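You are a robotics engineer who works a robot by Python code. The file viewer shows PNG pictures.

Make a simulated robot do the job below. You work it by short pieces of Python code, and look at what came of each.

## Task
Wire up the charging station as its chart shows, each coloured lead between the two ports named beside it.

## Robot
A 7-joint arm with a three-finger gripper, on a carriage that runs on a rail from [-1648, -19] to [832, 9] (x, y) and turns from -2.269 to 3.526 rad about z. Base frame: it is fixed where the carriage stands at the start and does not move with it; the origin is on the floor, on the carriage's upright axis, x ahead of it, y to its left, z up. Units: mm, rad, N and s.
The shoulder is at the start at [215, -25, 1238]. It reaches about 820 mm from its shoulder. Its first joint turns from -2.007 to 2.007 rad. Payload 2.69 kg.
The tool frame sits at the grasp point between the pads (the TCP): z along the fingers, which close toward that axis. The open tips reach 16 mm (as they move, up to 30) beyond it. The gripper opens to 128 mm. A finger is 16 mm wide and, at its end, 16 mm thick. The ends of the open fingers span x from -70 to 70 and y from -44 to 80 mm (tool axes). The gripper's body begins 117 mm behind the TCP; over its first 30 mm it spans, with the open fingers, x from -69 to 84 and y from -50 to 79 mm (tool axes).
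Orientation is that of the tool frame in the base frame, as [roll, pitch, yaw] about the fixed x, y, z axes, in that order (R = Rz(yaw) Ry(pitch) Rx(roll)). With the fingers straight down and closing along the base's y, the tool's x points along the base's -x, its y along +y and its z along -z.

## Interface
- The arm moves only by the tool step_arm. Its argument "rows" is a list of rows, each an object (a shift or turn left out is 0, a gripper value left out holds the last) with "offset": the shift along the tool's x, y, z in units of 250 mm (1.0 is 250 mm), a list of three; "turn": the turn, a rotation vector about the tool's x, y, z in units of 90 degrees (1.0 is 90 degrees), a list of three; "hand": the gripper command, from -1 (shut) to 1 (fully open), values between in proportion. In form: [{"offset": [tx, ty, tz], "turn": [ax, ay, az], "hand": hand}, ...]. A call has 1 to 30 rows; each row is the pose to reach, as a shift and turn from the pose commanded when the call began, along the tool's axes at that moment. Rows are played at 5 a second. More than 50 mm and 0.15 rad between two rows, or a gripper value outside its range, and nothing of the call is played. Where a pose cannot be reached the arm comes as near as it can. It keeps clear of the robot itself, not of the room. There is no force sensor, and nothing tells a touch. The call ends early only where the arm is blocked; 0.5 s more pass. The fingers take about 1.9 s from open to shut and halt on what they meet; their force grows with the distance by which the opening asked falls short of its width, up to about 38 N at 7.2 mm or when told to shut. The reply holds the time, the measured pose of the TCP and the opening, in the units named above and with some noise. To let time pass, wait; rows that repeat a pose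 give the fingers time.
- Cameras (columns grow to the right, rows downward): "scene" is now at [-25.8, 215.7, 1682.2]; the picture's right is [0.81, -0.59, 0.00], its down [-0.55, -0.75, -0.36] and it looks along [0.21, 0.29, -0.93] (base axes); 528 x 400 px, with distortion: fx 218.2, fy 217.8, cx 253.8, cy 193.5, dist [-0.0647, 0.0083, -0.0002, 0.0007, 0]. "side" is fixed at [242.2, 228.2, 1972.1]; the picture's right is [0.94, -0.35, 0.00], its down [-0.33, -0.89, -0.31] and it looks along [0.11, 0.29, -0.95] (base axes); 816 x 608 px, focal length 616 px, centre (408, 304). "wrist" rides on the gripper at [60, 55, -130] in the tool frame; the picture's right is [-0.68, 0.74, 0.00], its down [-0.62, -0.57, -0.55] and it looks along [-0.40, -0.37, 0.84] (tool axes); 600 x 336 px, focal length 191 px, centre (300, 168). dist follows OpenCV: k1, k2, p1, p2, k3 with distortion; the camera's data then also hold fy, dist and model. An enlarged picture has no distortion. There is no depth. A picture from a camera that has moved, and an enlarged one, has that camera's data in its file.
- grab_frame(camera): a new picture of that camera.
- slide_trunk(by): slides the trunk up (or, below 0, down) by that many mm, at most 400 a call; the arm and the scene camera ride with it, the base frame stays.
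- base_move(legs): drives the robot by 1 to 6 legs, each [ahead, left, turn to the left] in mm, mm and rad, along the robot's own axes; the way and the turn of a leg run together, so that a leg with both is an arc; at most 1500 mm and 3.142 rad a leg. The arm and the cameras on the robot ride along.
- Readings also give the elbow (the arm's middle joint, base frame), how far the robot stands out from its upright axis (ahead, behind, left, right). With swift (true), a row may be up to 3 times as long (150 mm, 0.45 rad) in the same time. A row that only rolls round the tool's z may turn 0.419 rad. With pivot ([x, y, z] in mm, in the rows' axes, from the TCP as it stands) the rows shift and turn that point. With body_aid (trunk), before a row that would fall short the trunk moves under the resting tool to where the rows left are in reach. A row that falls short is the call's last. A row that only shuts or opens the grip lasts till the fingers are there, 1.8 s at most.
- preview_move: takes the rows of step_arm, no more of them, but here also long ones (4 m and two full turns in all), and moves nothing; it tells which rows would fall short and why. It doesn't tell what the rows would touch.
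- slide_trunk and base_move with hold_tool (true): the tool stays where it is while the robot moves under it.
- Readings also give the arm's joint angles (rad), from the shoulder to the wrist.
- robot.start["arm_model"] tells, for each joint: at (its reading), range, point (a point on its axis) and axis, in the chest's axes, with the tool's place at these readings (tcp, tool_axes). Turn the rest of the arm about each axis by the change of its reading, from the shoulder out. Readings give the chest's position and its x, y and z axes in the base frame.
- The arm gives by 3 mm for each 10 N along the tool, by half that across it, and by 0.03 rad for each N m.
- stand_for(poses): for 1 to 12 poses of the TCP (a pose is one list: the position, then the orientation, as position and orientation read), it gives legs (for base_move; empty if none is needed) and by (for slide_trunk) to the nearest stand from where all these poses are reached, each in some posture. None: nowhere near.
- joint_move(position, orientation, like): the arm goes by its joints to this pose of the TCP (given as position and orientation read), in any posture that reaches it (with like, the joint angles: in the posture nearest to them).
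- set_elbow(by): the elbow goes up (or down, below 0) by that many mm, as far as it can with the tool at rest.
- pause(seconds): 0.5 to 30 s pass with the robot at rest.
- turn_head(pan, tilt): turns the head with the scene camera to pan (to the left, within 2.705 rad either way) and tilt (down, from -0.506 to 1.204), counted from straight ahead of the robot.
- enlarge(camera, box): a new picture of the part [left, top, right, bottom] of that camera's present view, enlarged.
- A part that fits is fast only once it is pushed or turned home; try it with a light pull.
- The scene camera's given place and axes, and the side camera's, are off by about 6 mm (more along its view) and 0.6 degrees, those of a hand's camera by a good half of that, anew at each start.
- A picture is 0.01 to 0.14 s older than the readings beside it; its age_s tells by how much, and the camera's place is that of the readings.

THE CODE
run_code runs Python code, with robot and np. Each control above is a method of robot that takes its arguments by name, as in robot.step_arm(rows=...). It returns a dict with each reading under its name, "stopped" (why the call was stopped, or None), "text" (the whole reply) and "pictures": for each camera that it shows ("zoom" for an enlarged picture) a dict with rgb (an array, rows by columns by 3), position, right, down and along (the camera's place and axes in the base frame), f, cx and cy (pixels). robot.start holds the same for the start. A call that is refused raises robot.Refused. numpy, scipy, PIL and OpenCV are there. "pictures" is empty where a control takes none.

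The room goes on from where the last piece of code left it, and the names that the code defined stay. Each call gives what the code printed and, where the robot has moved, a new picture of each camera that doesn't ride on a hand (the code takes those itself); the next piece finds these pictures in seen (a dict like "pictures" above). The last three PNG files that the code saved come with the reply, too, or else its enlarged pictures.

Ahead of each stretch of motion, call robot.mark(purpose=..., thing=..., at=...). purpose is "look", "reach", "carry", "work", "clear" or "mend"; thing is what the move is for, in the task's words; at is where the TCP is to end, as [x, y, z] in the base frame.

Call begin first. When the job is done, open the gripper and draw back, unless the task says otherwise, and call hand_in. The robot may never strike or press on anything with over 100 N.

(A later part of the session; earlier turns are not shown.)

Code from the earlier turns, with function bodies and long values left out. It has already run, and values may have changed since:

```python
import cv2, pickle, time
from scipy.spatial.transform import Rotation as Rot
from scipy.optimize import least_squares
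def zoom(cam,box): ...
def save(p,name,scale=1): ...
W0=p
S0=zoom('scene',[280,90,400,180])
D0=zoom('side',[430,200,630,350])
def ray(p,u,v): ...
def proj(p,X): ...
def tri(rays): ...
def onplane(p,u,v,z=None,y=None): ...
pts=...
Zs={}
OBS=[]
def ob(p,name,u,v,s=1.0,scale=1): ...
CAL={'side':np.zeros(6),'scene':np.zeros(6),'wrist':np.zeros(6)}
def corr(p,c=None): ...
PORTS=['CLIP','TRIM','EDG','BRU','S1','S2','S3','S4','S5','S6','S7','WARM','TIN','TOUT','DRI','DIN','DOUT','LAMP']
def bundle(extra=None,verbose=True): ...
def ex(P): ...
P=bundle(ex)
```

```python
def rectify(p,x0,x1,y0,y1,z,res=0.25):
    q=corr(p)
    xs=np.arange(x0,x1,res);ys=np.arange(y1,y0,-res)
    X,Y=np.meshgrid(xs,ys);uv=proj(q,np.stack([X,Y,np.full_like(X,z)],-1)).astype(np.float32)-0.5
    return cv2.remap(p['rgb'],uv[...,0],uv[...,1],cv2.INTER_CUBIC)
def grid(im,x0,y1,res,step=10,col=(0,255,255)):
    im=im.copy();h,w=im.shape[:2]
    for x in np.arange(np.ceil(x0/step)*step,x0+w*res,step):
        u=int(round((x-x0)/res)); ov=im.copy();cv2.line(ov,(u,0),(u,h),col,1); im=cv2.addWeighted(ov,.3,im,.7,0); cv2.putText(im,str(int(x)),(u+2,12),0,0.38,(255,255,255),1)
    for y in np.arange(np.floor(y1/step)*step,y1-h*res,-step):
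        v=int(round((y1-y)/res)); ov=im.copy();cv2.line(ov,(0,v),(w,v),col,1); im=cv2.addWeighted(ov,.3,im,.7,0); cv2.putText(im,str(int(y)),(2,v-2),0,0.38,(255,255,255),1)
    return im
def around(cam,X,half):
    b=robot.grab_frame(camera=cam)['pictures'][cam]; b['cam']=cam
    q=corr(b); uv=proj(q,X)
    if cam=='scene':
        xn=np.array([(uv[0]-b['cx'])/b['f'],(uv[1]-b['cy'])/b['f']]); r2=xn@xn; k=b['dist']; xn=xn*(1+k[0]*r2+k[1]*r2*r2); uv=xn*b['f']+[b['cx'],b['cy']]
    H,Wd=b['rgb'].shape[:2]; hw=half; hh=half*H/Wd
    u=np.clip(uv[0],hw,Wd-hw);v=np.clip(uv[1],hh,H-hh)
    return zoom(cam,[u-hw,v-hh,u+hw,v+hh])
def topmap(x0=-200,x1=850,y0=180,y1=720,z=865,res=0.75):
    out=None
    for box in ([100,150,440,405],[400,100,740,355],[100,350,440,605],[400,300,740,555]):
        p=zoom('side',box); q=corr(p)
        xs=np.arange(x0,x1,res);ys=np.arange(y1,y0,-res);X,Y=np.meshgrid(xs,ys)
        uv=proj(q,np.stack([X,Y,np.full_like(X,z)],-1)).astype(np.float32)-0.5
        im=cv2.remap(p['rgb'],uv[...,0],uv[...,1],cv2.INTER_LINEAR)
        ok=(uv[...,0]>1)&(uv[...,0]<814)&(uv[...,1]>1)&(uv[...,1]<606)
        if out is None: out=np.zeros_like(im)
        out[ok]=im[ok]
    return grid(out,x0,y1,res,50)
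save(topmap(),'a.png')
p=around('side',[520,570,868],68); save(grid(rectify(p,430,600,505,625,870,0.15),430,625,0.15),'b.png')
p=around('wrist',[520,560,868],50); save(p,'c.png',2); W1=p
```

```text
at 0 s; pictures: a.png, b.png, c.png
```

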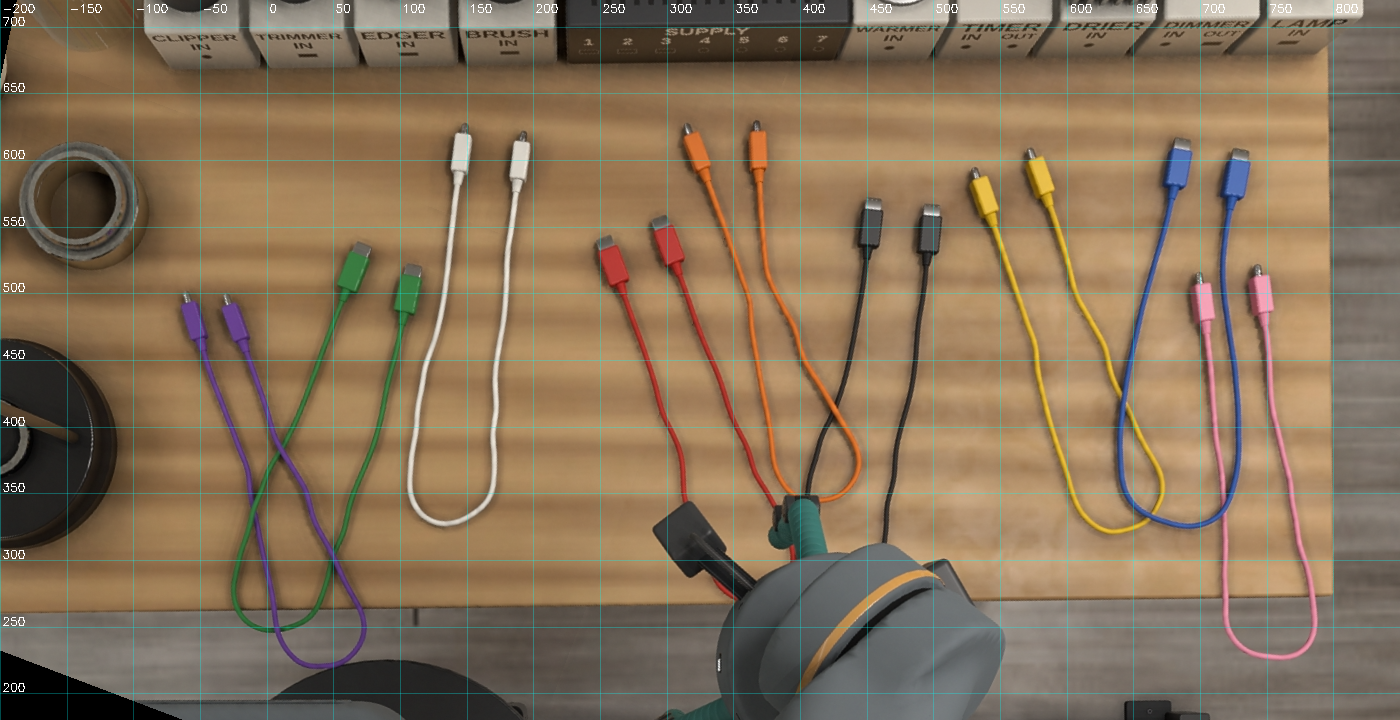

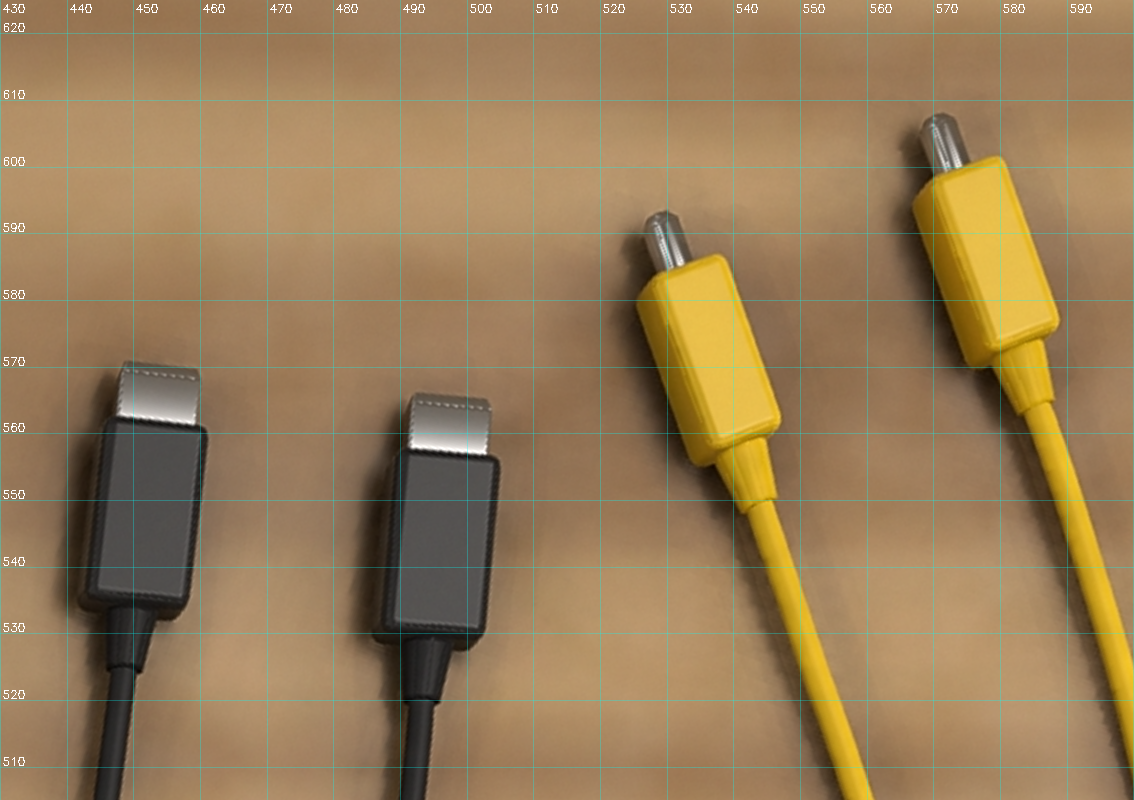

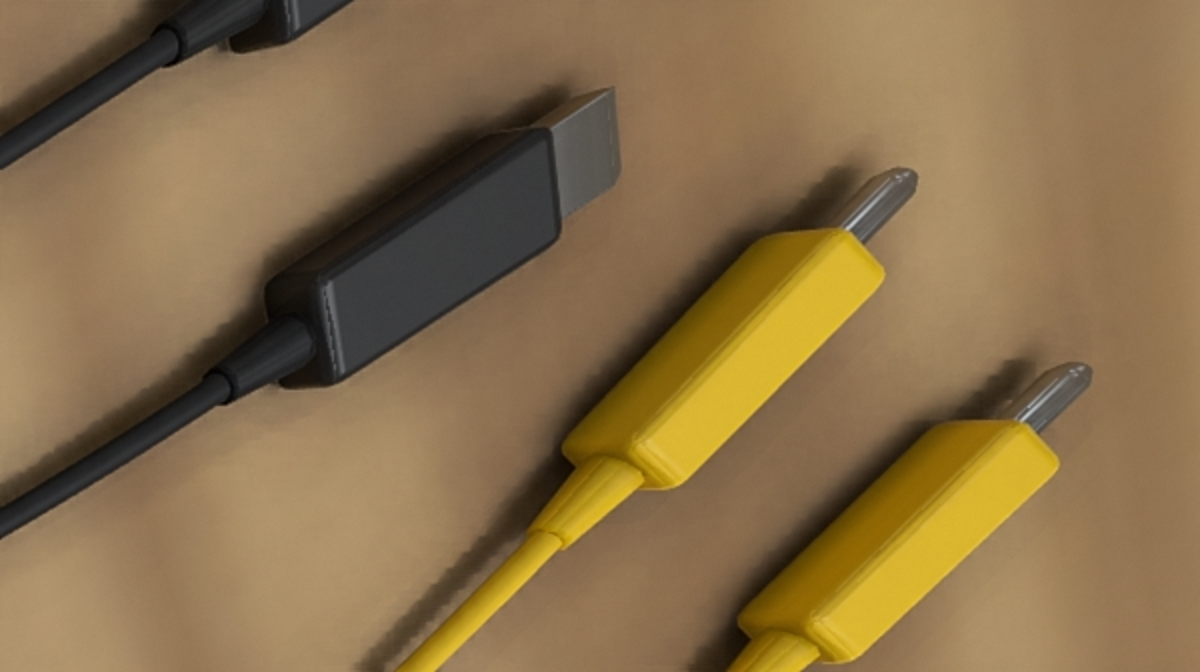

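```python
for i in range(3):
    r=robot.grab_frame(camera='wrist'); print(r['text'], r['pictures']['wrist']['position'], r['pictures']['wrist']['along'].round(4).tolist())
F0=[zoom('wrist',[160,105,260,161]),zoom('wrist',[350,65,450,121]),zoom('wrist',[270,200,370,256])]
im=np.vstack([np.hstack([F0[0]['rgb'],F0[1]['rgb']]),np.hstack([F0[2]['rgb'],zoom('wrist',[80,60,380,228])['rgb']])]);save(im,'a.png')
save(zoom('side',[400,390,600,540]),'b.png');save(zoom('scene',[320,130,440,230]),'c.png',2)
```

```text
taken [ 291.   277.9 1256.9] [0.4026, -0.3725, -0.8362]
taken [ 291.   277.9 1256.9] [0.4026, -0.3725, -0.8362]
taken [ 291.   277.9 1256.9] [0.4026, -0.3725, -0.8362]
at 0 s; pictures: a.png, b.png, c.png
```

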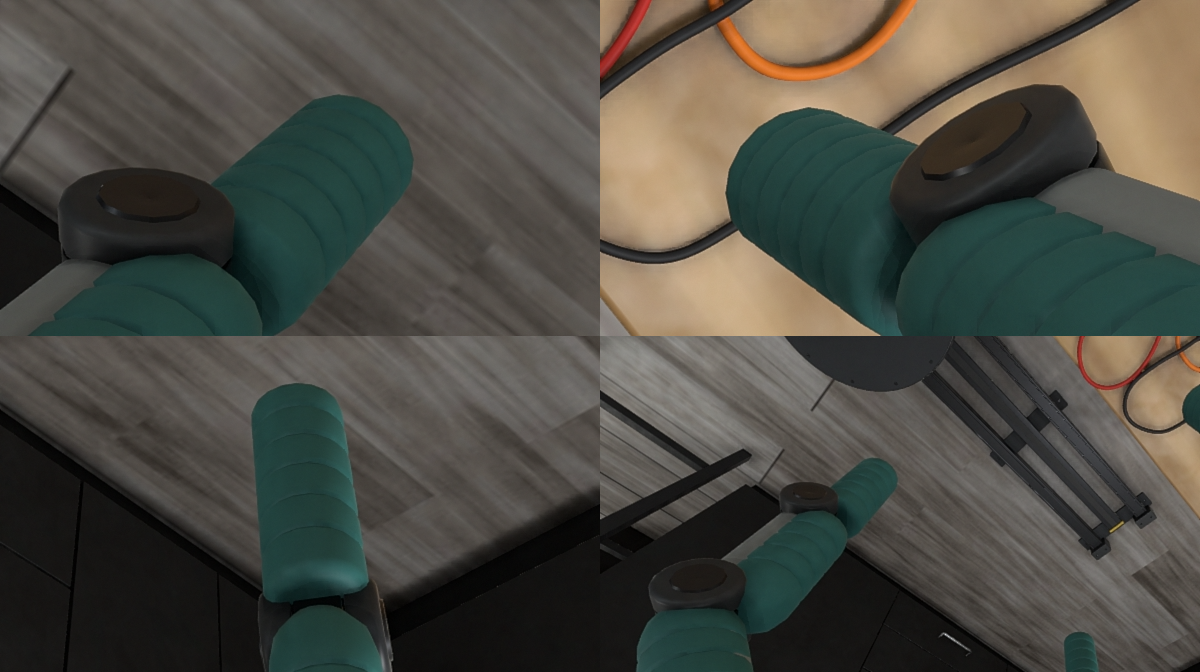

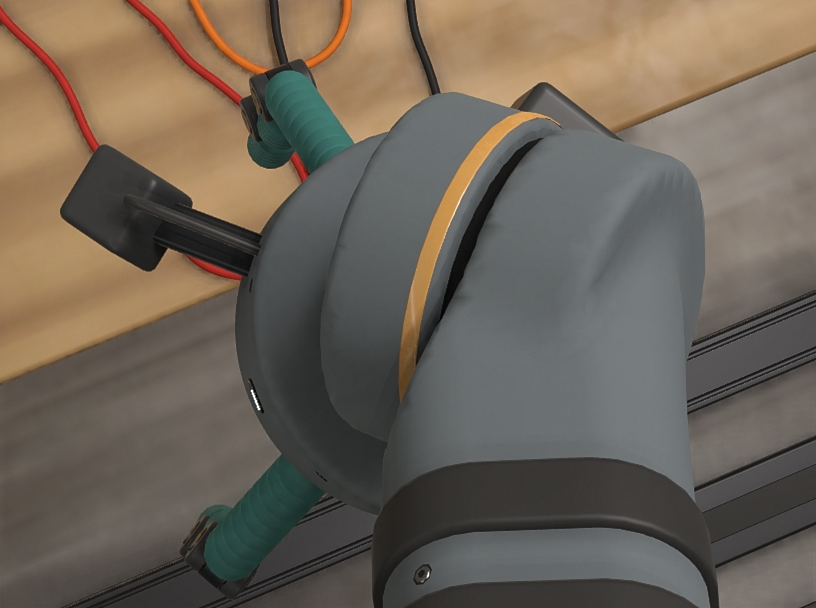

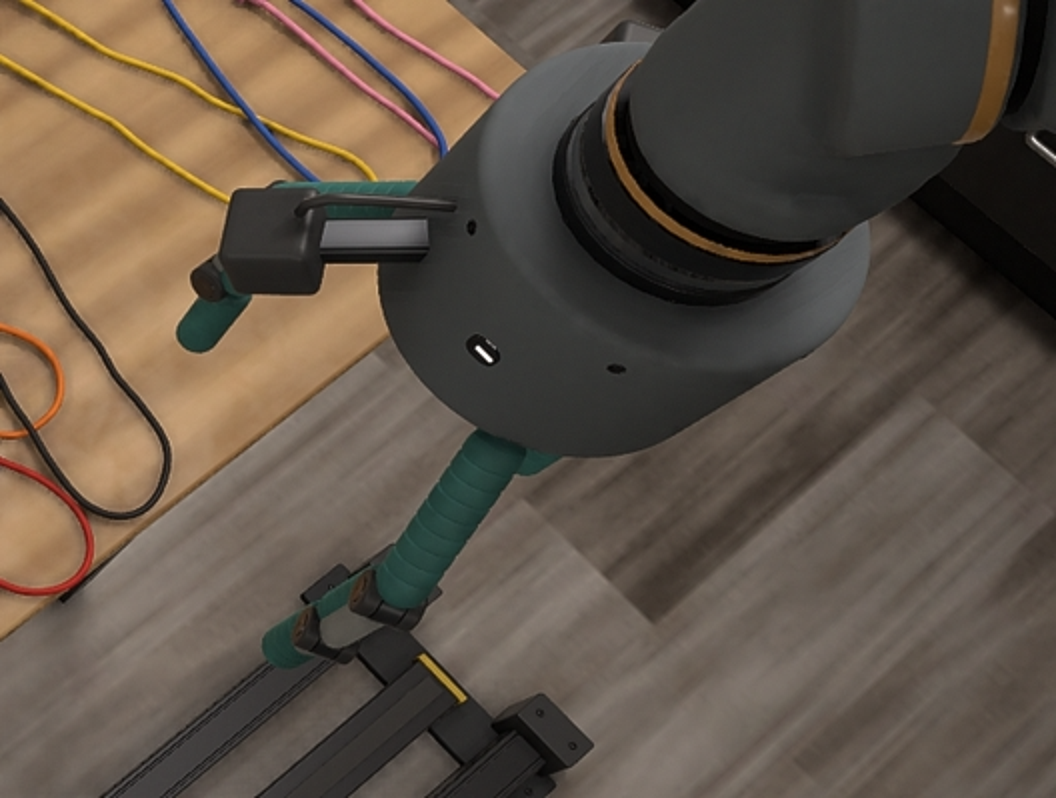

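```python
A=zoom('side',[400,390,600,540]);B=zoom('scene',[320,130,440,230])
T0=np.array(robot.start['position']);R0=Rot.from_euler('xyz',robot.start['orientation']).as_matrix()
X,e=tri([ray(corr(A),543,84),ray(corr(B),628/2,22/2)]);print('block',X,e,R0.T@(X-T0))
X,e=tri([ray(corr(A),268,152),ray(corr(B),196/2,333/2),ray(corr(F0[1]),180,158)]);print('fingertip +y',X,e,R0.T@(X-T0))
X,e=tri([ray(corr(A),127,197),ray(corr(B),302/2,208/2)]);print('cam back',X,e,R0.T@(X-T0))
AM=robot.start['arm_model'];q0=np.array(AM['at']);JP=np.array(AM['point']);JA=np.array(AM['axis']);JA/=np.linalg.norm(JA,axis=1)[:,None];QR=np.array(AM['range'])
def fk(q,full=False):
    R=np.eye(3);t=np.zeros(3);ps=[]
    for i in range(7):
        ps.append(R@JP[i]+t)
        Ri=Rot.from_rotvec(JA[i]*(q[i]-q0[i])).as_matrix()
        t=t+R@(JP[i]-Ri@JP[i]);R=R@Ri
    out=(R@np.array(AM['tcp'])+t,R@np.array(AM['tool_axes']).T)
    return out+(np.array(ps),) if full else out
def Rg(yaw=0,lean=60,roll=0,choice=1):
    # grip frame: y toward the idle finger, z along the fingers. choice 1: idle finger is the one at -30 deg
    th=np.radians(lean)
    z=np.array([0,np.sin(th),-np.cos(th)]);y=np.array([0,np.cos(th),np.sin(th)]);x=np.cross(y,z)
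    G=np.stack([x,y,z],1)
    G=Rot.from_euler('z',yaw,degrees=True).as_matrix()@Rot.from_euler('y',roll,degrees=True).as_matrix()@G
    return G@Rot.from_euler('z',120*choice,degrees=True).as_matrix()
def ik(p,R,chest,qi,head=0):
    Rb=Rot.from_euler('z',head).as_matrix()
    pl=Rb.T@(np.array(p)-chest);Rl=Rb.T@R
    def f(q):
        t,r=fk(q);return np.r_[(t-pl),300*Rot.from_matrix(r@Rl.T).as_rotvec(),3*(q-qi)]
    s=least_squares(f,np.clip(qi,QR[:,0]+.01,QR[:,1]-.01),bounds=(QR[:,0],QR[:,1]));return s.x,np.linalg.norm(s.fun[:6])
for ch in (0,1):
    R=Rg(choice=ch);print('choice',ch,'cam offset',R@[60,55,-130])
    for cx,cz in ((0,1258),(0,1100),(150,1100),(300,1100)):
        for x in (0,330,700):
            q,e=ik([x,600,895],R,np.array([cx,0,cz]),q0);print(' ',cx,cz,x,q,round(e,1),'elbow',(fk(q,1)[2][3]+[cx,0,cz]).round())
```

```text
block [ 406.53  272.   1288.56] [0.9025380390046578, 0.9025380390046362] [ -57.14   48.17 -160.69]
fingertip +y [ 350.8   297.98 1115.07] [1.830478604723965, 0.38512853839901223, 2.111457662480598] [-1.57 74.4  12.81]
cam back [ 289.48  284.38 1284.83] [0.8928900192581419, 0.8928900192582649] [  59.92   60.5  -156.87]
choice 0 cam offset [-60.   -85.08 112.63]
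  0 1258 0 [-0.08 -2.05  1.52  1.25  0.97 -0.87  1.51] 0.2 elbow [  63.  257. 1239.]
  0 1258 330 [ 0.15 -1.43  1.5   1.31 -0.16 -0.85  1.94] 0.2 elbow [ 298.  253. 1244.]
  0 1258 700 [-0.54 -0.    1.83  0.27  1.11  0.86 -0.54] 75.4 elbow [ 424.  219. 1150.]
  0 1100 0 [-0.11 -2.03  1.01  1.64  1.05 -0.77  1.34] 0.2 elbow [  76.  238. 1223.]
  0 1100 330 [ 0.14 -1.42  0.99  1.68 -0.27 -0.71  1.98] 0.1 elbow [ 290.  227. 1227.]
  0 1100 700 [-0.52 -0.    1.57  0.27  0.85  1.05 -0.28] 42.7 elbow [ 445.  222. 1065.]
  150 1100 0 [-0.81 -1.68  1.    1.65  1.49 -0.95  1.29] 0.2 elbow [ 111.  272. 1225.]
  150 1100 330 [ 0.3  -1.94  1.01  1.63  0.29 -0.64  1.67] 0.2 elbow [ 341.  216. 1223.]
  150 1100 700 [ 0.2  -1.06  1.43  0.59  1.1   0.73 -0.25] 0.2 elbow [ 553.  187. 1105.]
  300 1100 0 [-1.52 -1.12  1.04  1.54  1.72 -1.02  1.19] 0.2 elbow [ 134.  284. 1215.]
  300 1100 330 [ 0.01 -2.06  1.01  1.63  0.93 -0.73  1.38] 0.2 elbow [ 396.  231. 1223.]
  300 1100 700 [ 0.76 -1.88  1.49  0.47  1.01  0.5   0.1 ] 0.3 elbow [ 600.  151. 1090.]
choice 1 cam offset [  77.63 -100.35   86.18]
  0 1258 0 [ 0.31 -2.36  2.01  0.03  1.94 -0.49  2.2 ] 13.1 elbow [  98.  170. 1105.]
  0 1258 330 [-0.34 -0.85  1.42  1.71  2.42  1.21  0.2 ] 0.2 elbow [ 315.  321. 1268.]
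  0 1258 700 [-0.54 -0.    1.83  0.27  1.12  0.86  1.55] 75.4 elbow [ 424.  219. 1150.]
  0 1100 0 [ 0.31 -2.36  1.15  1.24  1.24 -0.54  3.  ] 5.9 elbow [  82.  198. 1185.]
  0 1100 330 [-0.31 -0.89  0.89  2.03  2.44  0.98  0.38] 0.2 elbow [ 299.  276. 1254.]
  0 1100 700 [-0.52 -0.    1.57  0.28  0.86  1.05  1.81] 42.7 elbow [ 445.  222. 1065.]
  150 1100 0 [-0.4  -2.04  1.16  1.23  1.69 -0.85  2.99] 0.2 elbow [ 142.  240. 1182.]
  150 1100 330 [ 0.83 -2.36  1.2   1.13  2.86  0.28  0.64] 4.6 elbow [ 328.  165. 1171.]
  150 1100 700 [-0.15 -0.64  1.2   1.13  1.47  0.77  1.3 ] 0.1 elbow [ 564.  221. 1171.]
  300 1100 0 [-1.19 -1.48  1.18  1.18  1.94 -1.04  3.  ] 0.3 elbow [ 169.  272. 1176.]
  300 1100 330 [ 0.38 -2.36  1.14  1.24  1.16 -0.48  3.  ] 10.6 elbow [ 398.  195. 1187.]
  300 1100 700 [-0.13 -0.95  0.97  1.75  2.22  0.81  0.63] 0.2 elbow [ 639.  245. 1233.]
at 0 s; pictures: 039_zoom.png, 040_zoom.png
```

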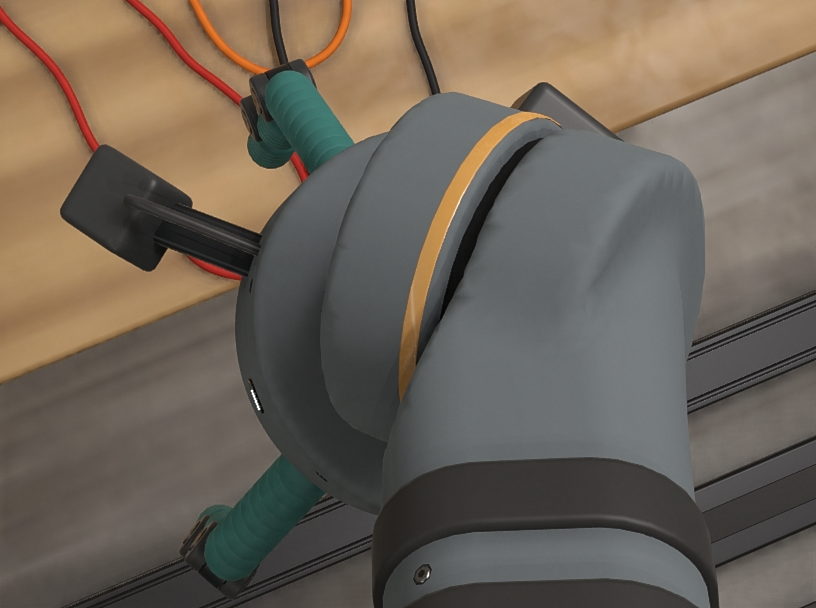

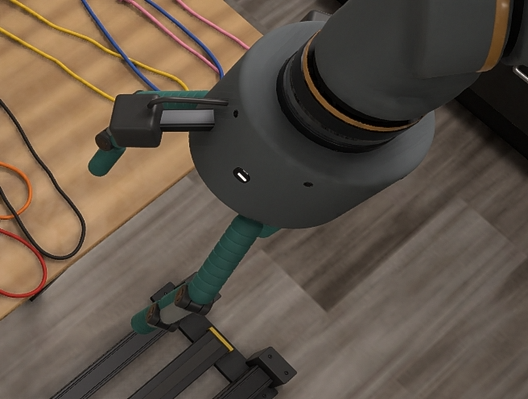

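```python
def eul(R): return Rot.from_matrix(R).as_euler('xyz')
def Rg(yaw=0,lean=60,roll=0):
    th=np.radians(lean)
    z=np.array([0,np.sin(th),-np.cos(th)]);y=np.array([0,np.cos(th),np.sin(th)]);x=np.cross(y,z)
    return Rot.from_euler('z',yaw,degrees=True).as_matrix()@Rot.from_euler('y',roll,degrees=True).as_matrix()@np.stack([x,y,z],1)
tests=[([-40,610,905],0),([754,620,905],0),([-48,452,885],20),([745,475,885],5),([728,560,885],-5),([60,495,885],-22),([330,580,885],22),([330,450,980],0),([700,500,980],0),([0,500,980],0)]
print(robot.stand_for(poses=[list(map(float,p))+eul(Rg(y)).tolist() for p,y in tests])['text'])
def bend(q):
    _,R,ps=fk(q,True); f=ps[5]-ps[4]; return np.degrees(np.arccos(f@R[:,2]/np.linalg.norm(f)))
for head,cx,cz in ((0,230,1150),(0,280,1150),(0,280,1200),(np.pi/2,350,1258),(np.pi/4,300,1200),(np.pi/4,300,1258),(np.pi/2,350,1200)):
    print('stand',round(head,2),cx,cz)
    for p,y in tests:
        qi=np.array([-0.3,-1.0,1.3,1.4,0,-0.85,1.9]) if head<1 else np.array([0.7,-0.8,1.3,1.4,0,-0.85,1.9])
        q,e=ik(p,Rg(y),np.array([cx,0,cz]),qi,head);print('   ',p,y,q,round(e,1),'bend',round(bend(q)))
```

```text
legs: [[214.0, 2.4, 0.0], [0.0, 0.0, 1.047]]
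by: -300.0
stand 0 230 1150
    [-40, 610, 905] 0 [-1.51 -1.08  1.12  1.61  1.56 -1.02  1.38] 0.2 bend 50
    [754, 620, 905] 0 [-0.31 -0.5   1.25  1.22 -1.07 -0.78  2.53] 0.2 bend 39
    [-48, 452, 885] 20 [-0.97 -1.9   1.11  1.82  1.37 -1.09  1.65] 0.1 bend 54
    [745, 475, 885] 5 [ 0.04 -0.69  1.18  1.58 -0.98 -1.03  2.27] 0.1 bend 51
    [728, 560, 885] -5 [-0.07 -0.79  1.18  1.56 -0.6  -0.87  2.14] 0.1 bend 43
    [60, 495, 885] -22 [-1.48 -1.33  1.11  1.83  2.09 -1.26  1.69] 0.1 bend 61
    [330, 580, 885] 22 [-0.17 -1.47  1.08  1.95 -0.03 -1.11  1.91] 0.0 bend 54
    [330, 450, 980] 0 [ 0.09 -2.14  0.68  2.43  0.82 -1.19  1.88] 0.1 bend 58
    [700, 500, 980] 0 [ 0.06 -0.87  0.84  1.87 -0.8  -0.9   2.24] 0.1 bend 44
    [0, 500, 980] 0 [-1.25 -1.58  0.82  1.93  1.82 -1.14  1.42] 0.2 bend 56
stand 0 280 1150
    [-40, 610, 905] 0 [-1.68 -0.93  1.16  1.48  1.65 -1.01  1.27] 0.2 bend 50
    [754, 620, 905] 0 [-0.23 -0.68  1.18  1.42 -0.81 -0.78  2.3 ] 0.1 bend 38
    [-48, 452, 885] 20 [-1.21 -1.72  1.13  1.75  1.46 -1.08  1.59] 0.1 bend 53
    [745, 475, 885] 5 [ 0.09 -0.83  1.12  1.77 -0.77 -1.06  2.11] 0.1 bend 52
    [728, 560, 885] -5 [-0.03 -0.95  1.14  1.7  -0.38 -0.93  2.01] 0.0 bend 46
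    [60, 495, 885] -22 [-1.64 -1.2   1.14  1.7   2.17 -1.29  1.6 ] 0.2 bend 63
    [330, 580, 885] 22 [-0.21 -1.58  1.09  1.95  0.12 -1.1   1.89] 0.1 bend 54
    [330, 450, 980] 0 [-0.03 -2.23  0.69  2.38  1.04 -1.16  1.83] 0.1 bend 57
    [700, 500, 980] 0 [ 0.09 -1.02  0.79  2.01 -0.57 -0.92  2.1 ] 0.1 bend 45
    [0, 500, 980] 0 [-1.44 -1.43  0.85  1.82  1.9  -1.16  1.34] 0.2 bend 56
stand 0 280 1200
    [-40, 610, 905] 0 [-1.7  -0.91  1.31  1.4   1.6  -1.02  1.35] 0.2 bend 50
    [754, 620, 905] 0 [-0.25 -0.67  1.33  1.32 -0.75 -0.82  2.25] 0.1 bend 40
    [-48, 452, 885] 20 [-1.22 -1.71  1.29  1.65  1.43 -1.11  1.66] 0.1 bend 54
    [745, 475, 885] 5 [ 0.07 -0.81  1.29  1.67 -0.73 -1.1   2.06] 0.1 bend 54
    [728, 560, 885] -5 [-0.05 -0.93  1.3   1.61 -0.33 -0.99  1.99] 0.0 bend 48
    [60, 495, 885] -22 [-1.68 -1.15  1.29  1.63  2.12 -1.27  1.67] 0.2 bend 62
    [330, 580, 885] 22 [-0.22 -1.57  1.25  1.85  0.16 -1.18  1.9 ] 0.1 bend 58
    [330, 450, 980] 0 [ 0.01 -2.26  0.89  2.31  1.01 -1.28  1.96] 0.1 bend 62
    [700, 500, 980] 0 [ 0.09 -1.02  0.95  1.97 -0.47 -1.02  2.02] 0.0 bend 50
    [0, 500, 980] 0 [-1.44 -1.42  1.    1.79  1.83 -1.16  1.48] 0.1 bend 57
stand 1.57 350 1258
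    [-40, 610, 905] 0 [-0.33 -0.8   1.43  1.5   1.57 -1.13  1.64] 0.1 bend 55
    [754, 620, 905] 0 [ 1.26 -0.5   1.42  1.52 -0.57 -1.06  2.03] 0.1 bend 52
    [-48, 452, 885] 20 [-0.01 -1.54  1.44  1.74  1.52 -1.25  1.97] 0.1 bend 61
    [745, 475, 885] 5 [ 1.51 -0.5   1.44  1.78 -0.7  -1.28  1.85] 0.0 bend 62
    [728, 560, 885] -5 [ 1.35 -0.61  1.44  1.79 -0.25 -1.32  1.88] 0.0 bend 64
    [60, 495, 885] -22 [-0.49 -0.85  1.44  1.74  2.04 -1.22  1.96] 0.1 bend 60
    [330, 580, 885] 22 [ 1.2  -1.51  1.45  2.01  0.42 -1.63  2.03] 0.1 bend 78
    [330, 450, 980] 0 [ 1.38 -2.36  1.14  2.43  1.3  -1.57  2.4 ] 0.2 bend 75
    [700, 500, 980] 0 [ 1.48 -0.67  1.11  2.21 -0.36 -1.38  1.83] 0.1 bend 67
    [0, 500, 980] 0 [-0.23 -1.2   1.12  1.99  1.79 -1.23  1.87] 0.1 bend 60
stand 0.79 300 1200
    [-40, 610, 905] 0 [-1.06 -0.82  1.24  1.62  1.57 -1.1   1.56] 0.1 bend 54
    [754, 620, 905] 0 [ 0.47 -0.52  1.25  1.58 -0.65 -0.97  2.11] 0.1 bend 48
    [-48, 452, 885] 20 [-0.72 -1.56  1.25  1.89  1.48 -1.23  1.91] 0.1 bend 60
    [745, 475, 885] 5 [ 0.73 -0.54  1.25  1.87 -0.73 -1.22  1.93] 0.1 bend 59
    [728, 560, 885] -5 [ 0.58 -0.65  1.25  1.88 -0.3  -1.22  1.92] 0.0 bend 59
    [60, 495, 885] -22 [-1.19 -0.9   1.25  1.88  2.04 -1.23  1.9 ] 0.1 bend 60
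    [330, 580, 885] 22 [ 0.39 -1.43  1.24  2.14  0.33 -1.53  1.99] 0.1 bend 74
    [330, 450, 980] 0 [ 0.56 -2.25  0.89  2.55  1.23 -1.48  2.24] 0.2 bend 71
    [700, 500, 980] 0 [ 0.71 -0.71  0.89  2.23 -0.45 -1.21  1.92] 0.1 bend 59
    [0, 500, 980] 0 [-0.98 -1.18  0.92  2.08  1.79 -1.2   1.74] 0.1 bend 59
stand 0.79 300 1258
    [-40, 610, 905] 0 [-1.08 -0.79  1.43  1.47  1.53 -1.11  1.61] 0.1 bend 55
    [754, 620, 905] 0 [ 0.45 -0.49  1.44  1.42 -0.63 -1.    2.09] 0.1 bend 49
    [-48, 452, 885] 20 [-0.75 -1.53  1.44  1.74  1.47 -1.25  1.96] 0.1 bend 61
    [745, 475, 885] 5 [ 0.71 -0.52  1.45  1.71 -0.72 -1.24  1.9 ] 0.1 bend 60
    [728, 560, 885] -5 [ 0.55 -0.62  1.45  1.71 -0.28 -1.25  1.9 ] 0.0 bend 61
    [60, 495, 885] -22 [-1.22 -0.87  1.45  1.72  2.01 -1.23  1.94] 0.1 bend 60
    [330, 580, 885] 22 [ 0.36 -1.4   1.45  1.98  0.36 -1.59  2.01] 0.1 bend 76
    [330, 450, 980] 0 [ 0.6  -2.27  1.13  2.41  1.23 -1.58  2.36] 0.2 bend 76
    [700, 500, 980] 0 [ 0.69 -0.69  1.11  2.14 -0.38 -1.32  1.86] 0.0 bend 64
    [0, 500, 980] 0 [-0.96 -1.2   1.12  1.97  1.74 -1.22  1.85] 0.1 bend 60
stand 1.57 350 1200
    [-40, 610, 905] 0 [-0.31 -0.83  1.24  1.64  1.6  -1.12  1.58] 0.1 bend 55
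    [754, 620, 905] 0 [ 1.28 -0.53  1.23  1.67 -0.6  -1.03  2.06] 0.1 bend 50
    [-48, 452, 885] 20 [ 0.02 -1.57  1.25  1.89  1.54 -1.23  1.91] 0.1 bend 60
    [745, 475, 885] 5 [ 1.53 -0.53  1.24  1.94 -0.72 -1.26  1.87] 0.0 bend 61
    [728, 560, 885] -5 [ 1.37 -0.64  1.24  1.96 -0.26 -1.29  1.89] 0.0 bend 63
    [60, 495, 885] -22 [-0.47 -0.88  1.25  1.9   2.07 -1.23  1.91] 0.1 bend 60
    [330, 580, 885] 22 [ 1.23 -1.54  1.24  2.17  0.4  -1.57  2.01] 0.1 bend 76
    [330, 450, 980] 0 [ 1.38 -2.36  0.89  2.55  1.28 -1.46  2.25] 0.2 bend 70
    [700, 500, 980] 0 [ 1.49 -0.69  0.89  2.31 -0.43 -1.27  1.88] 0.1 bend 62
    [0, 500, 980] 0 [-0.25 -1.18  0.92  2.09  1.84 -1.21  1.75] 0.1 bend 59
at 0 s; pictures: scene, side
```

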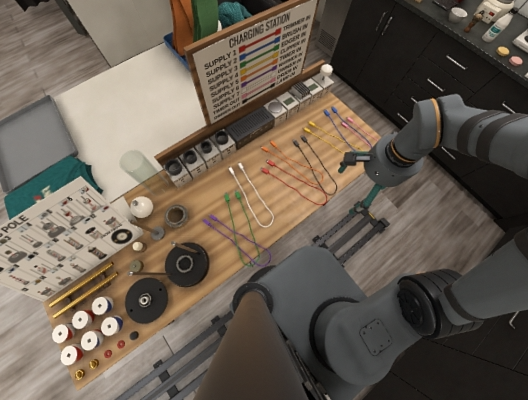

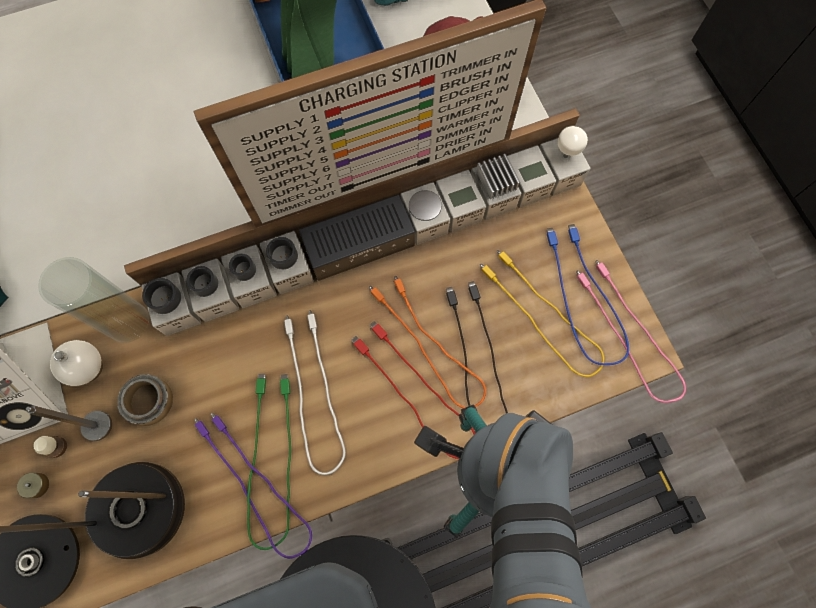

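```python
robot.mark(purpose='reach',thing='orange lead',at=[590,224,1058])
r=robot.base_move(legs=[[240,0,0]]);print(r['text'])
r=robot.slide_trunk(by=-70);print(r['text'])
LAST=r
w=robot.grab_frame(camera='wrist')['pictures']['wrist'];print({a:b for a,b in w.items() if a!='rgb'})
```

```text
time: 2.4
position: [593.0, 225.2, 1125.6]
orientation: [3.142, -0.001, 3.14]
grip_width: 128.1
joint angles: [0.162, -1.234, 0.176, 2.117, -0.264, 0.991, 0.808]
elbow: [501.1, 52.2, 1532.8]
trunk travel left (down, up): [-875.0, 115.0]
robot x, y, heading: [239.7, 1.8, -0.005]
stands out: [801.0, 2102.0, 311.0, 219.0]
chest position: [242.8, 3.6, 1258.3]
chest axes: [[1.0, -0.0037, 0.0003], [0.0037, 1.0, 0.0001], [-0.0003, -0.0001, 1.0]]
head pan, tilt: [0.941, 1.201]
time: 3.8
position: [593.4, 225.6, 1057.2]
orientation: [3.14, -0.001, 3.14]
grip_width: 128.1
joint angles: [0.154, -1.223, 0.171, 2.121, -0.264, 0.991, 0.806]
elbow: [498.1, 53.0, 1466.1]
trunk travel left (down, up): [-805.0, 185.0]
robot x, y, heading: [239.8, 1.8, -0.005]
stands out: [801.0, 2102.0, 311.0, 219.0]
chest position: [240.6, 2.5, 1189.0]
chest axes: [[1.0, -0.0037, 0.0002], [0.0037, 1.0, 0.0001], [-0.0002, -0.0001, 1.0]]
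head pan, tilt: [0.941, 1.201]
{'position': array([ 534.2,  280. , 1187.5]), 'right': array([0.68, 0.73, 0.  ]), 'down': array([ 0.61, -0.57,  0.55]), 'along': array([ 0.4 , -0.37, -0.84]), 'f': 191.1, 'cx': 300.0, 'cy': 168.0, 'age_s': 0.025}
at 4 s; pictures: scene, side
```

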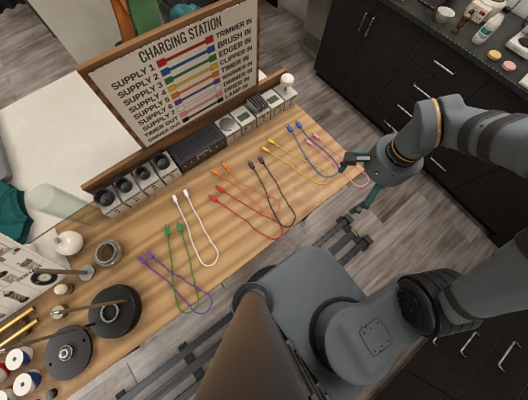

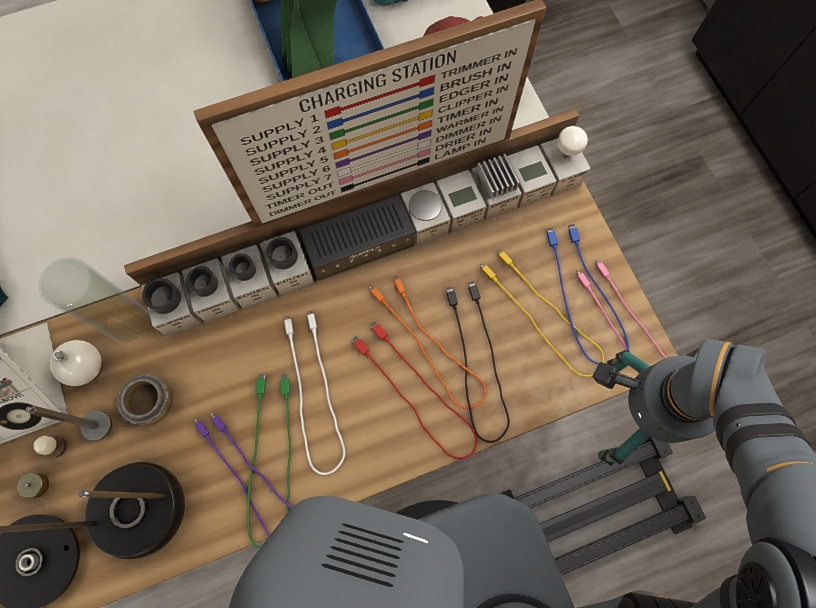

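```python
FLAT={'TRIM','EDG','BRU','S1','S2','S3','DOUT','LAMP'}
def plane_img(p,O,ex,ey,hx,hy,res):
    q=corr(p);a=np.arange(-hx,hx+1e-6,res);b=np.arange(hy,-hy-1e-6,-res);A_,B_=np.meshgrid(a,b)
    X=np.asarray(O)+A_[...,None]*ex+B_[...,None]*ey
    uv=proj(q,X).astype(np.float32)-0.5
    return cv2.remap(p['rgb'],uv[...,0],uv[...,1],cv2.INTER_CUBIC)
EX=np.array([1,0.011,0.]);EX/=np.linalg.norm(EX);EZ=np.array([0,0,1.]);EY=np.cross(EZ,EX)
def find_port(p,name,X,rng=5):
    res=0.1;im=plane_img(p,X,EX,EZ,10+rng,6+rng,res);g=im.astype(np.float32).mean(2)
    a,b=np.meshgrid(np.arange(-100,101)*res,np.arange(-60,61)*res)
    d=np.maximum(abs(a)-6.9,abs(b)-3.0) if name in FLAT else np.hypot(a,b)-3.45
    if name[0]=='S': t=np.exp(-(d/0.45)**2)
    else: t=-1/(1+np.exp(d/0.25))
    m=(d<1.8).astype(np.float32)
    sc=cv2.matchTemplate(g,t.astype(np.float32),cv2.TM_CCOEFF_NORMED,mask=m);sc[~np.isfinite(sc)]=0
    j,i=np.unravel_index(sc.argmax(),sc.shape);dx=i*res-rng;dz=rng-j*res
    Y=np.asarray(X)+dx*EX+dz*EZ
    vis=im.copy();cv2.drawMarker(vis,(i+100,j+60),(0,255,0),cv2.MARKER_CROSS,14,1)
    return proj(corr(p),Y),float(sc.max()),vis,(dx,dz)
def add_ports(cam,names,half,s,rng=5,thr=0.5):
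    vs=[]
    for n in names:
        p=around(cam,P[n],half);uv,sc,vis,d=find_port(p,n,P[n],rng)
        if sc>thr: ob(p,n,*uv,s)
        cv2.putText(vis,'%s %.2f %.1f %.1f'%(n,sc,*d),(3,14),0,0.5,(255,255,0),1);vs.append(vis)
    while len(vs)%6: vs.append(np.zeros_like(vs[0]))
    return np.vstack([np.hstack(vs[i:i+6]) for i in range(0,len(vs),6)])
OBS[:]=[o for o in OBS if not(o[0]['cam']=='side' and o[1] in PORTS)]
save(add_ports('side',PORTS,68,0.5),'a.png',0.8)
save(add_ports('scene',PORTS,44,0.5),'b.png',0.8)
P=bundle(ex)
for k in PORTS+[k for k in P if k not in PORTS]: print(k,P[k])
```

```text
rms 0.3050516680165698 {'side': array([-1.07, -0.26, -0.09,  4.02,  1.06,  8.45]), 'scene': array([ 2.22, -1.69,  1.31, -6.15,  0.78,  5.38]), 'wrist': array([-0.54, -0.28, -0.22, -0.23, -1.19, -0.29])}
CLIP [-39.01 668.71 888.73]
TRIM [ 35.16 669.12 889.16]
EDG [109.24 669.68 889.44]
BRU [183.14 670.08 889.97]
S1 [241.17 670.77 889.51]
S2 [269.08 671.05 889.51]
S3 [297.06 671.24 889.51]
S4 [325.04 671.5  889.52]
S5 [353.02 671.69 889.5 ]
S6 [381.01 671.91 889.5 ]
S7 [409.05 672.18 889.53]
WARM [460.95 672.47 889.69]
TIN [516.69 672.67 890.47]
TOUT [550.8  673.27 889.84]
DRI [606.6  673.55 890.23]
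DIN [662.42 673.95 890.42]
DOUT [696.58 674.4  890.05]
LAMP [752.32 674.69 890.32]
p_bl [684.05 611.83 868.61]
p_bl_r [674.95 567.74 868.67]
p_br [727.48 603.52 868.63]
p_br_r [718.3  558.77 868.63]
p_kr [497.3  564.04 868.66]
p_kr_r [492.28 519.18 868.62]
p_ol [313.33 624.46 869.69]
p_or [366.02 626.42 869.63]
p_wl [149.26 625.07 869.71]
p_wr [192.65 619.25 869.71]
p_yl [528.29 590.41 869.83]
p_yl_r [542.59 546.48 869.59]
p_yr [569.81 604.86 869.72]
p_yr_r [583.86 561.35 869.44]
at 4 s; pictures: a.png, b.png
```

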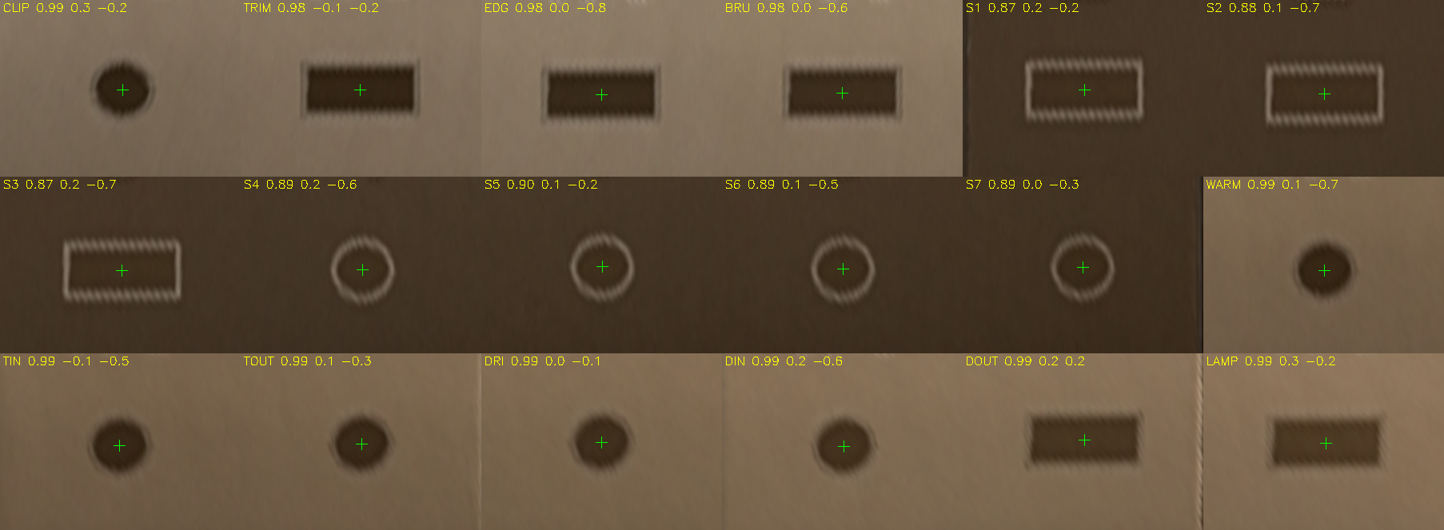

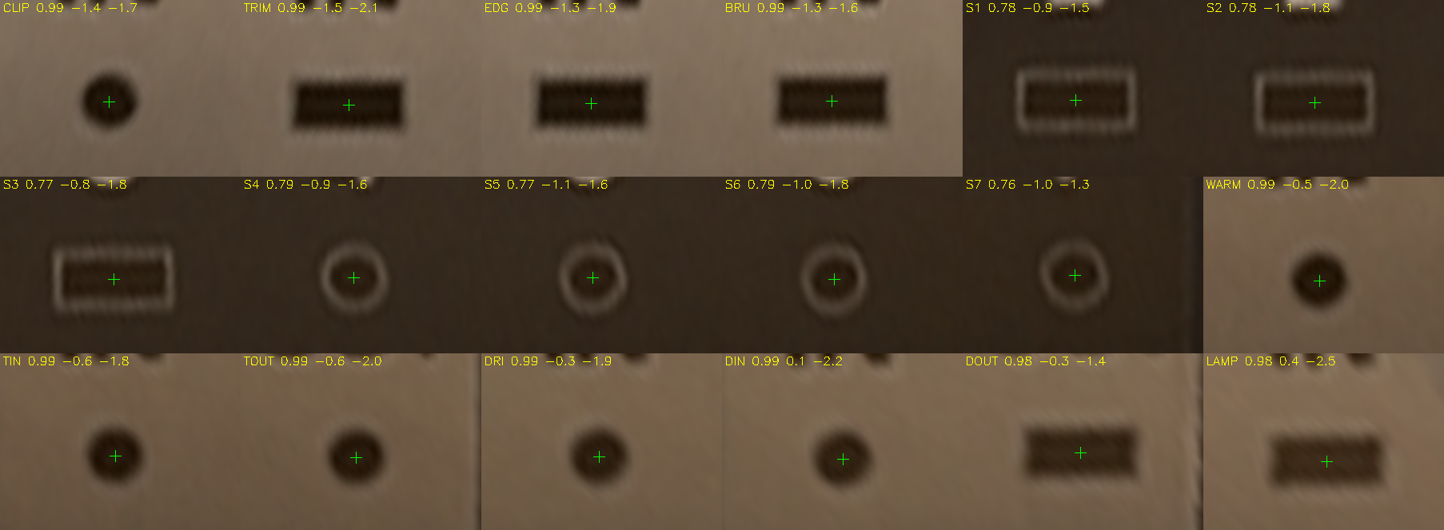

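```python
from scipy.spatial.transform import Slerp
from scipy.interpolate import CubicSpline, PchipInterpolator
ZT=863.7
CMD={'p':np.array([593.8,225.2,1057.3]),'R':Rot.from_euler('xyz',[np.pi,-0.0005,np.pi-0.0025]).as_matrix(),'h':1.0}
LOG=[]
def hand_of(w): return float(np.clip(w/64-1,-1,1))
def to_rows(poses):
    rows=[]
    for p,R,h in poses:
        rows.append({'offset':(CMD['R'].T@(p-CMD['p'])/250).tolist(),'turn':(Rot.from_matrix(CMD['R'].T@R).as_rotvec()/(np.pi/2)).tolist(),'hand':float(h)})
    return rows
def path(wps,vmax=40,wmax=0.12,blend=25,nmin=3,start=None):
    # wps: list of (p,R,h); corners are rounded, speed eases in and out
    W_=[start or (CMD['p'],CMD['R'],CMD['h'])]+[(np.array(p,float),R,h) for p,R,h in wps]
    Rr=W_[0][1];V=np.array([np.r_[p,Rot.from_matrix(Rr.T@R).as_rotvec(),h] for p,R,h in W_])
    seg=[max(np.linalg.norm(b[:3]-a[:3]),np.linalg.norm(b[3:6]-a[3:6])*vmax/wmax,1e-3) for a,b in zip(V[:-1],V[1:])]
    s=np.r_[0,np.cumsum(seg)];L=s[-1]
    def lin(t): return np.stack([np.interp(t,s,V[:,k]) for k in range(7)],-1)
    def sm(t):
        b=min(blend,t,L-t) if len(wps)>1 else 0
        return lin(t+np.linspace(-b,b,21)).mean(0)
    n=nmin
    while True:
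        k=np.arange(n)+0.5;ramp=min(3.0,n/2);v=np.minimum(1,np.minimum(k,n-k)/ramp);t=np.cumsum(v)/v.sum()*L
        if np.diff(np.r_[0,t]).max()<=vmax: break
        n+=1
    out=[]
    for ti in t:
        x=sm(min(ti,L));out.append((x[:3],Rr@Rot.from_rotvec(x[3:6]).as_matrix(),x[6]))
    return out
def play(poses,quiet=False,**kw):
    global LAST
    for i in range(0,len(poses),30):
        ch=poses[i:i+30];r=robot.step_arm(rows=to_rows(ch),**kw);LAST=r
        if r['stopped']: print('STOPPED',r['text']);return r
        CMD['p'],CMD['R'],CMD['h']=np.array(ch[-1][0]),ch[-1][1],ch[-1][2]
    Rm=Rot.from_euler('xyz',r['orientation']).as_matrix()
    w=r['pictures'].get('wrist') or robot.grab_frame(camera='wrist')['pictures']['wrist']
    LOG.append(dict(cp=CMD['p'].copy(),cR=CMD['R'].copy(),h=CMD['h'],p=np.array(r['position']),R=Rm,q=np.array(r['joint angles']),g=r['grip_width'],chest=np.array(r['chest position']),cam={k:v for k,v in w.items() if k!='rgb'}))
    if not quiet: print('t',r['time'],'cmd',CMD['p'],'meas-cmd',np.array(r['position'])-CMD['p'],'rot(mrad)',1e3*Rot.from_matrix(Rm@CMD['R'].T).as_rotvec(),'grip',r['grip_width'],'q',np.array(r['joint angles']),'chestz',r['chest position'][2])
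    return r
def preview(poses):
    st=max(1,int(np.ceil(len(poses)/30)));print(len(poses),'rows:',robot.preview_move(rows=to_rows(poses[::-1][::st][::-1]))['text'])
pre=np.array([345,550,935.])
pp=path([(np.array([450,470,1010.]),Rg(12,40),hand_of(60)),(pre,Rg(22),hand_of(26))],blend=60)
preview(pp)
q=np.array(LAST['joint angles'])
for p,R,h in pp: q,e=ik(p,R,np.array(LAST['chest position']),q);print(p,q,round(e,1),round(bend(q)))
```

```text
14 rows: every row is in reach
[ 590.47  230.87 1056.21] [ 0.16 -1.23  0.18  2.12 -0.24  0.97  0.8 ] 0.0 47
[ 580.49  247.86 1052.92] [ 0.15 -1.25  0.18  2.14 -0.18  0.9   0.81] 0.0 44
[ 563.85  276.19 1047.45] [ 0.15 -1.3   0.19  2.16 -0.08  0.77  0.82] 0.0 38
[ 543.88  310.18 1040.88] [ 0.15 -1.36  0.22  2.18  0.07  0.62  0.81] 0.0 31
[ 523.91  344.18 1034.31] [ 0.16 -1.44  0.28  2.18  0.25  0.47  0.74] 0.0 23
[ 503.94  378.17 1027.74] [ 0.24 -1.58  0.36  2.12  0.51  0.35  0.58] 0.1 17
[ 483.97  412.16 1021.18] [ 0.43 -1.8   0.5   1.97  0.79  0.29  0.35] 0.1 14
[ 463.07  444.59 1013.01] [ 0.66 -2.04  0.66  1.77  1.03  0.29  0.1 ] 0.1 15
[ 439.77  472.95 1000.7 ] [ 0.89 -2.26  0.83  1.56  1.24  0.34 -0.15] 0.1 17
[414.01 497.19 984.2 ] [ 0.97 -2.36  0.95  1.46  1.57  0.39 -0.52] 0.2 19
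[386.46 518.41 964.62] [ 0.93 -2.36  1.05  1.44  1.94  0.48 -0.94] 0.2 24
[363.43 535.96 948.16] [ 0.89 -2.36  1.15  1.38  2.1   0.57 -1.15] 0.1 28
[349.61 546.49 938.29] [ 0.87 -2.36  1.22  1.33  2.15  0.63 -1.23] 0.0 31
[345. 550. 935.] [ 0.86 -2.36  1.24  1.31  2.17  0.65 -1.25] 0.0 32
at 4 s; pictures: scene, side
```

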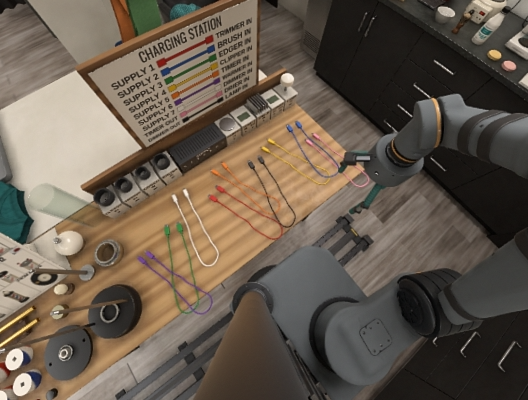

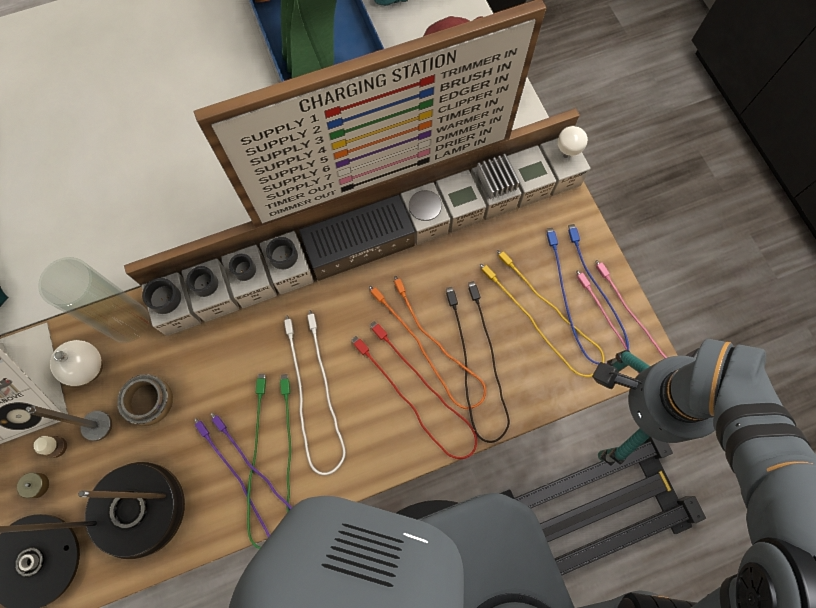

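```python
chest=np.array(LAST['chest position']);qa=np.array(LAST['joint angles'])
tgt=np.array([362,510,1000.]);qb,e=ik(tgt,Rg(22),chest,np.array([-0.17,-1.47,1.1,1.95,0,-1.1,1.9]));print(qb,e)
for s in np.linspace(0,1,8):
    t,R,ps=fk(qa+(qb-qa)*s,True);print((t+chest).round(),R[:,2],(ps[5]+chest).round())
```

```text
[-0.01 -1.58  0.78  2.28 -0.08 -1.13  1.92] 0.021159356419901378
[ 591.  226. 1058.] [ 0.  0. -1.] [ 591.  225. 1338.]
[ 603.  280. 1033.] [ 0.09  0.12 -0.99] [ 577.  246. 1309.]
[ 598.  338. 1013.] [ 0.14  0.27 -0.95] [ 559.  263. 1280.]
[576. 393. 999.] [ 0.13  0.42 -0.9 ] [ 539.  276. 1251.]
[539. 442. 991.] [ 0.08  0.56 -0.82] [ 518.  285. 1222.]
[489. 480. 989.] [-0.03  0.68 -0.73] [ 496.  289. 1194.]
[428. 504. 992.] [-0.16  0.77 -0.62] [ 474.  289. 1166.]
[ 362.  510. 1000.] [-0.32  0.8  -0.5 ] [ 453.  285. 1140.]
at 4 s; pictures: none, as the robot has not moved
```

```python
robot.mark(purpose='reach',thing='orange lead, first plug',at=tgt.tolist())
r=robot.joint_move(position=tgt.tolist(),orientation=eul(Rg(22)).tolist(),like=qb.tolist());print(r['text']);LAST=r
CMD['p']=tgt.copy();CMD['R']=Rg(22)
w=robot.grab_frame(camera='wrist')['pictures']['wrist'];w['cam']='wrist';save(w,'a.png',2)
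print(Rg(22).T@(w['position']-tgt),(Rg(22).T@np.stack([w['right'],w['down'],w['along']],1)).T.round(4).tolist())
```

```text
time: 6.9
position: [362.4, 510.8, 1001.0]
orientation: [2.098, 0.0, -2.756]
grip_width: 128.1
joint angles: [0.033, -1.628, 0.785, 2.244, -0.094, -1.101, 1.918]
elbow: [453.9, 223.7, 1370.4]
trunk travel left (down, up): [-805.0, 185.0]
robot x, y, heading: [239.9, 1.8, -0.005]
stands out: [801.0, 2102.0, 561.0, 218.0]
chest position: [242.0, 2.5, 1189.8]
chest axes: [[1.0, -0.0037, 0.0], [0.0037, 1.0, -0.0001], [0.0, 0.0001, 1.0]]
head pan, tilt: [0.941, 1.201]
[  59.36   55.93 -130.13] [[-0.6771, 0.7359, 0.0032], [-0.6161, -0.5644, -0.5495], [-0.4026, -0.3741, 0.8355]]
at 7 s; pictures: scene, side, a.png
```

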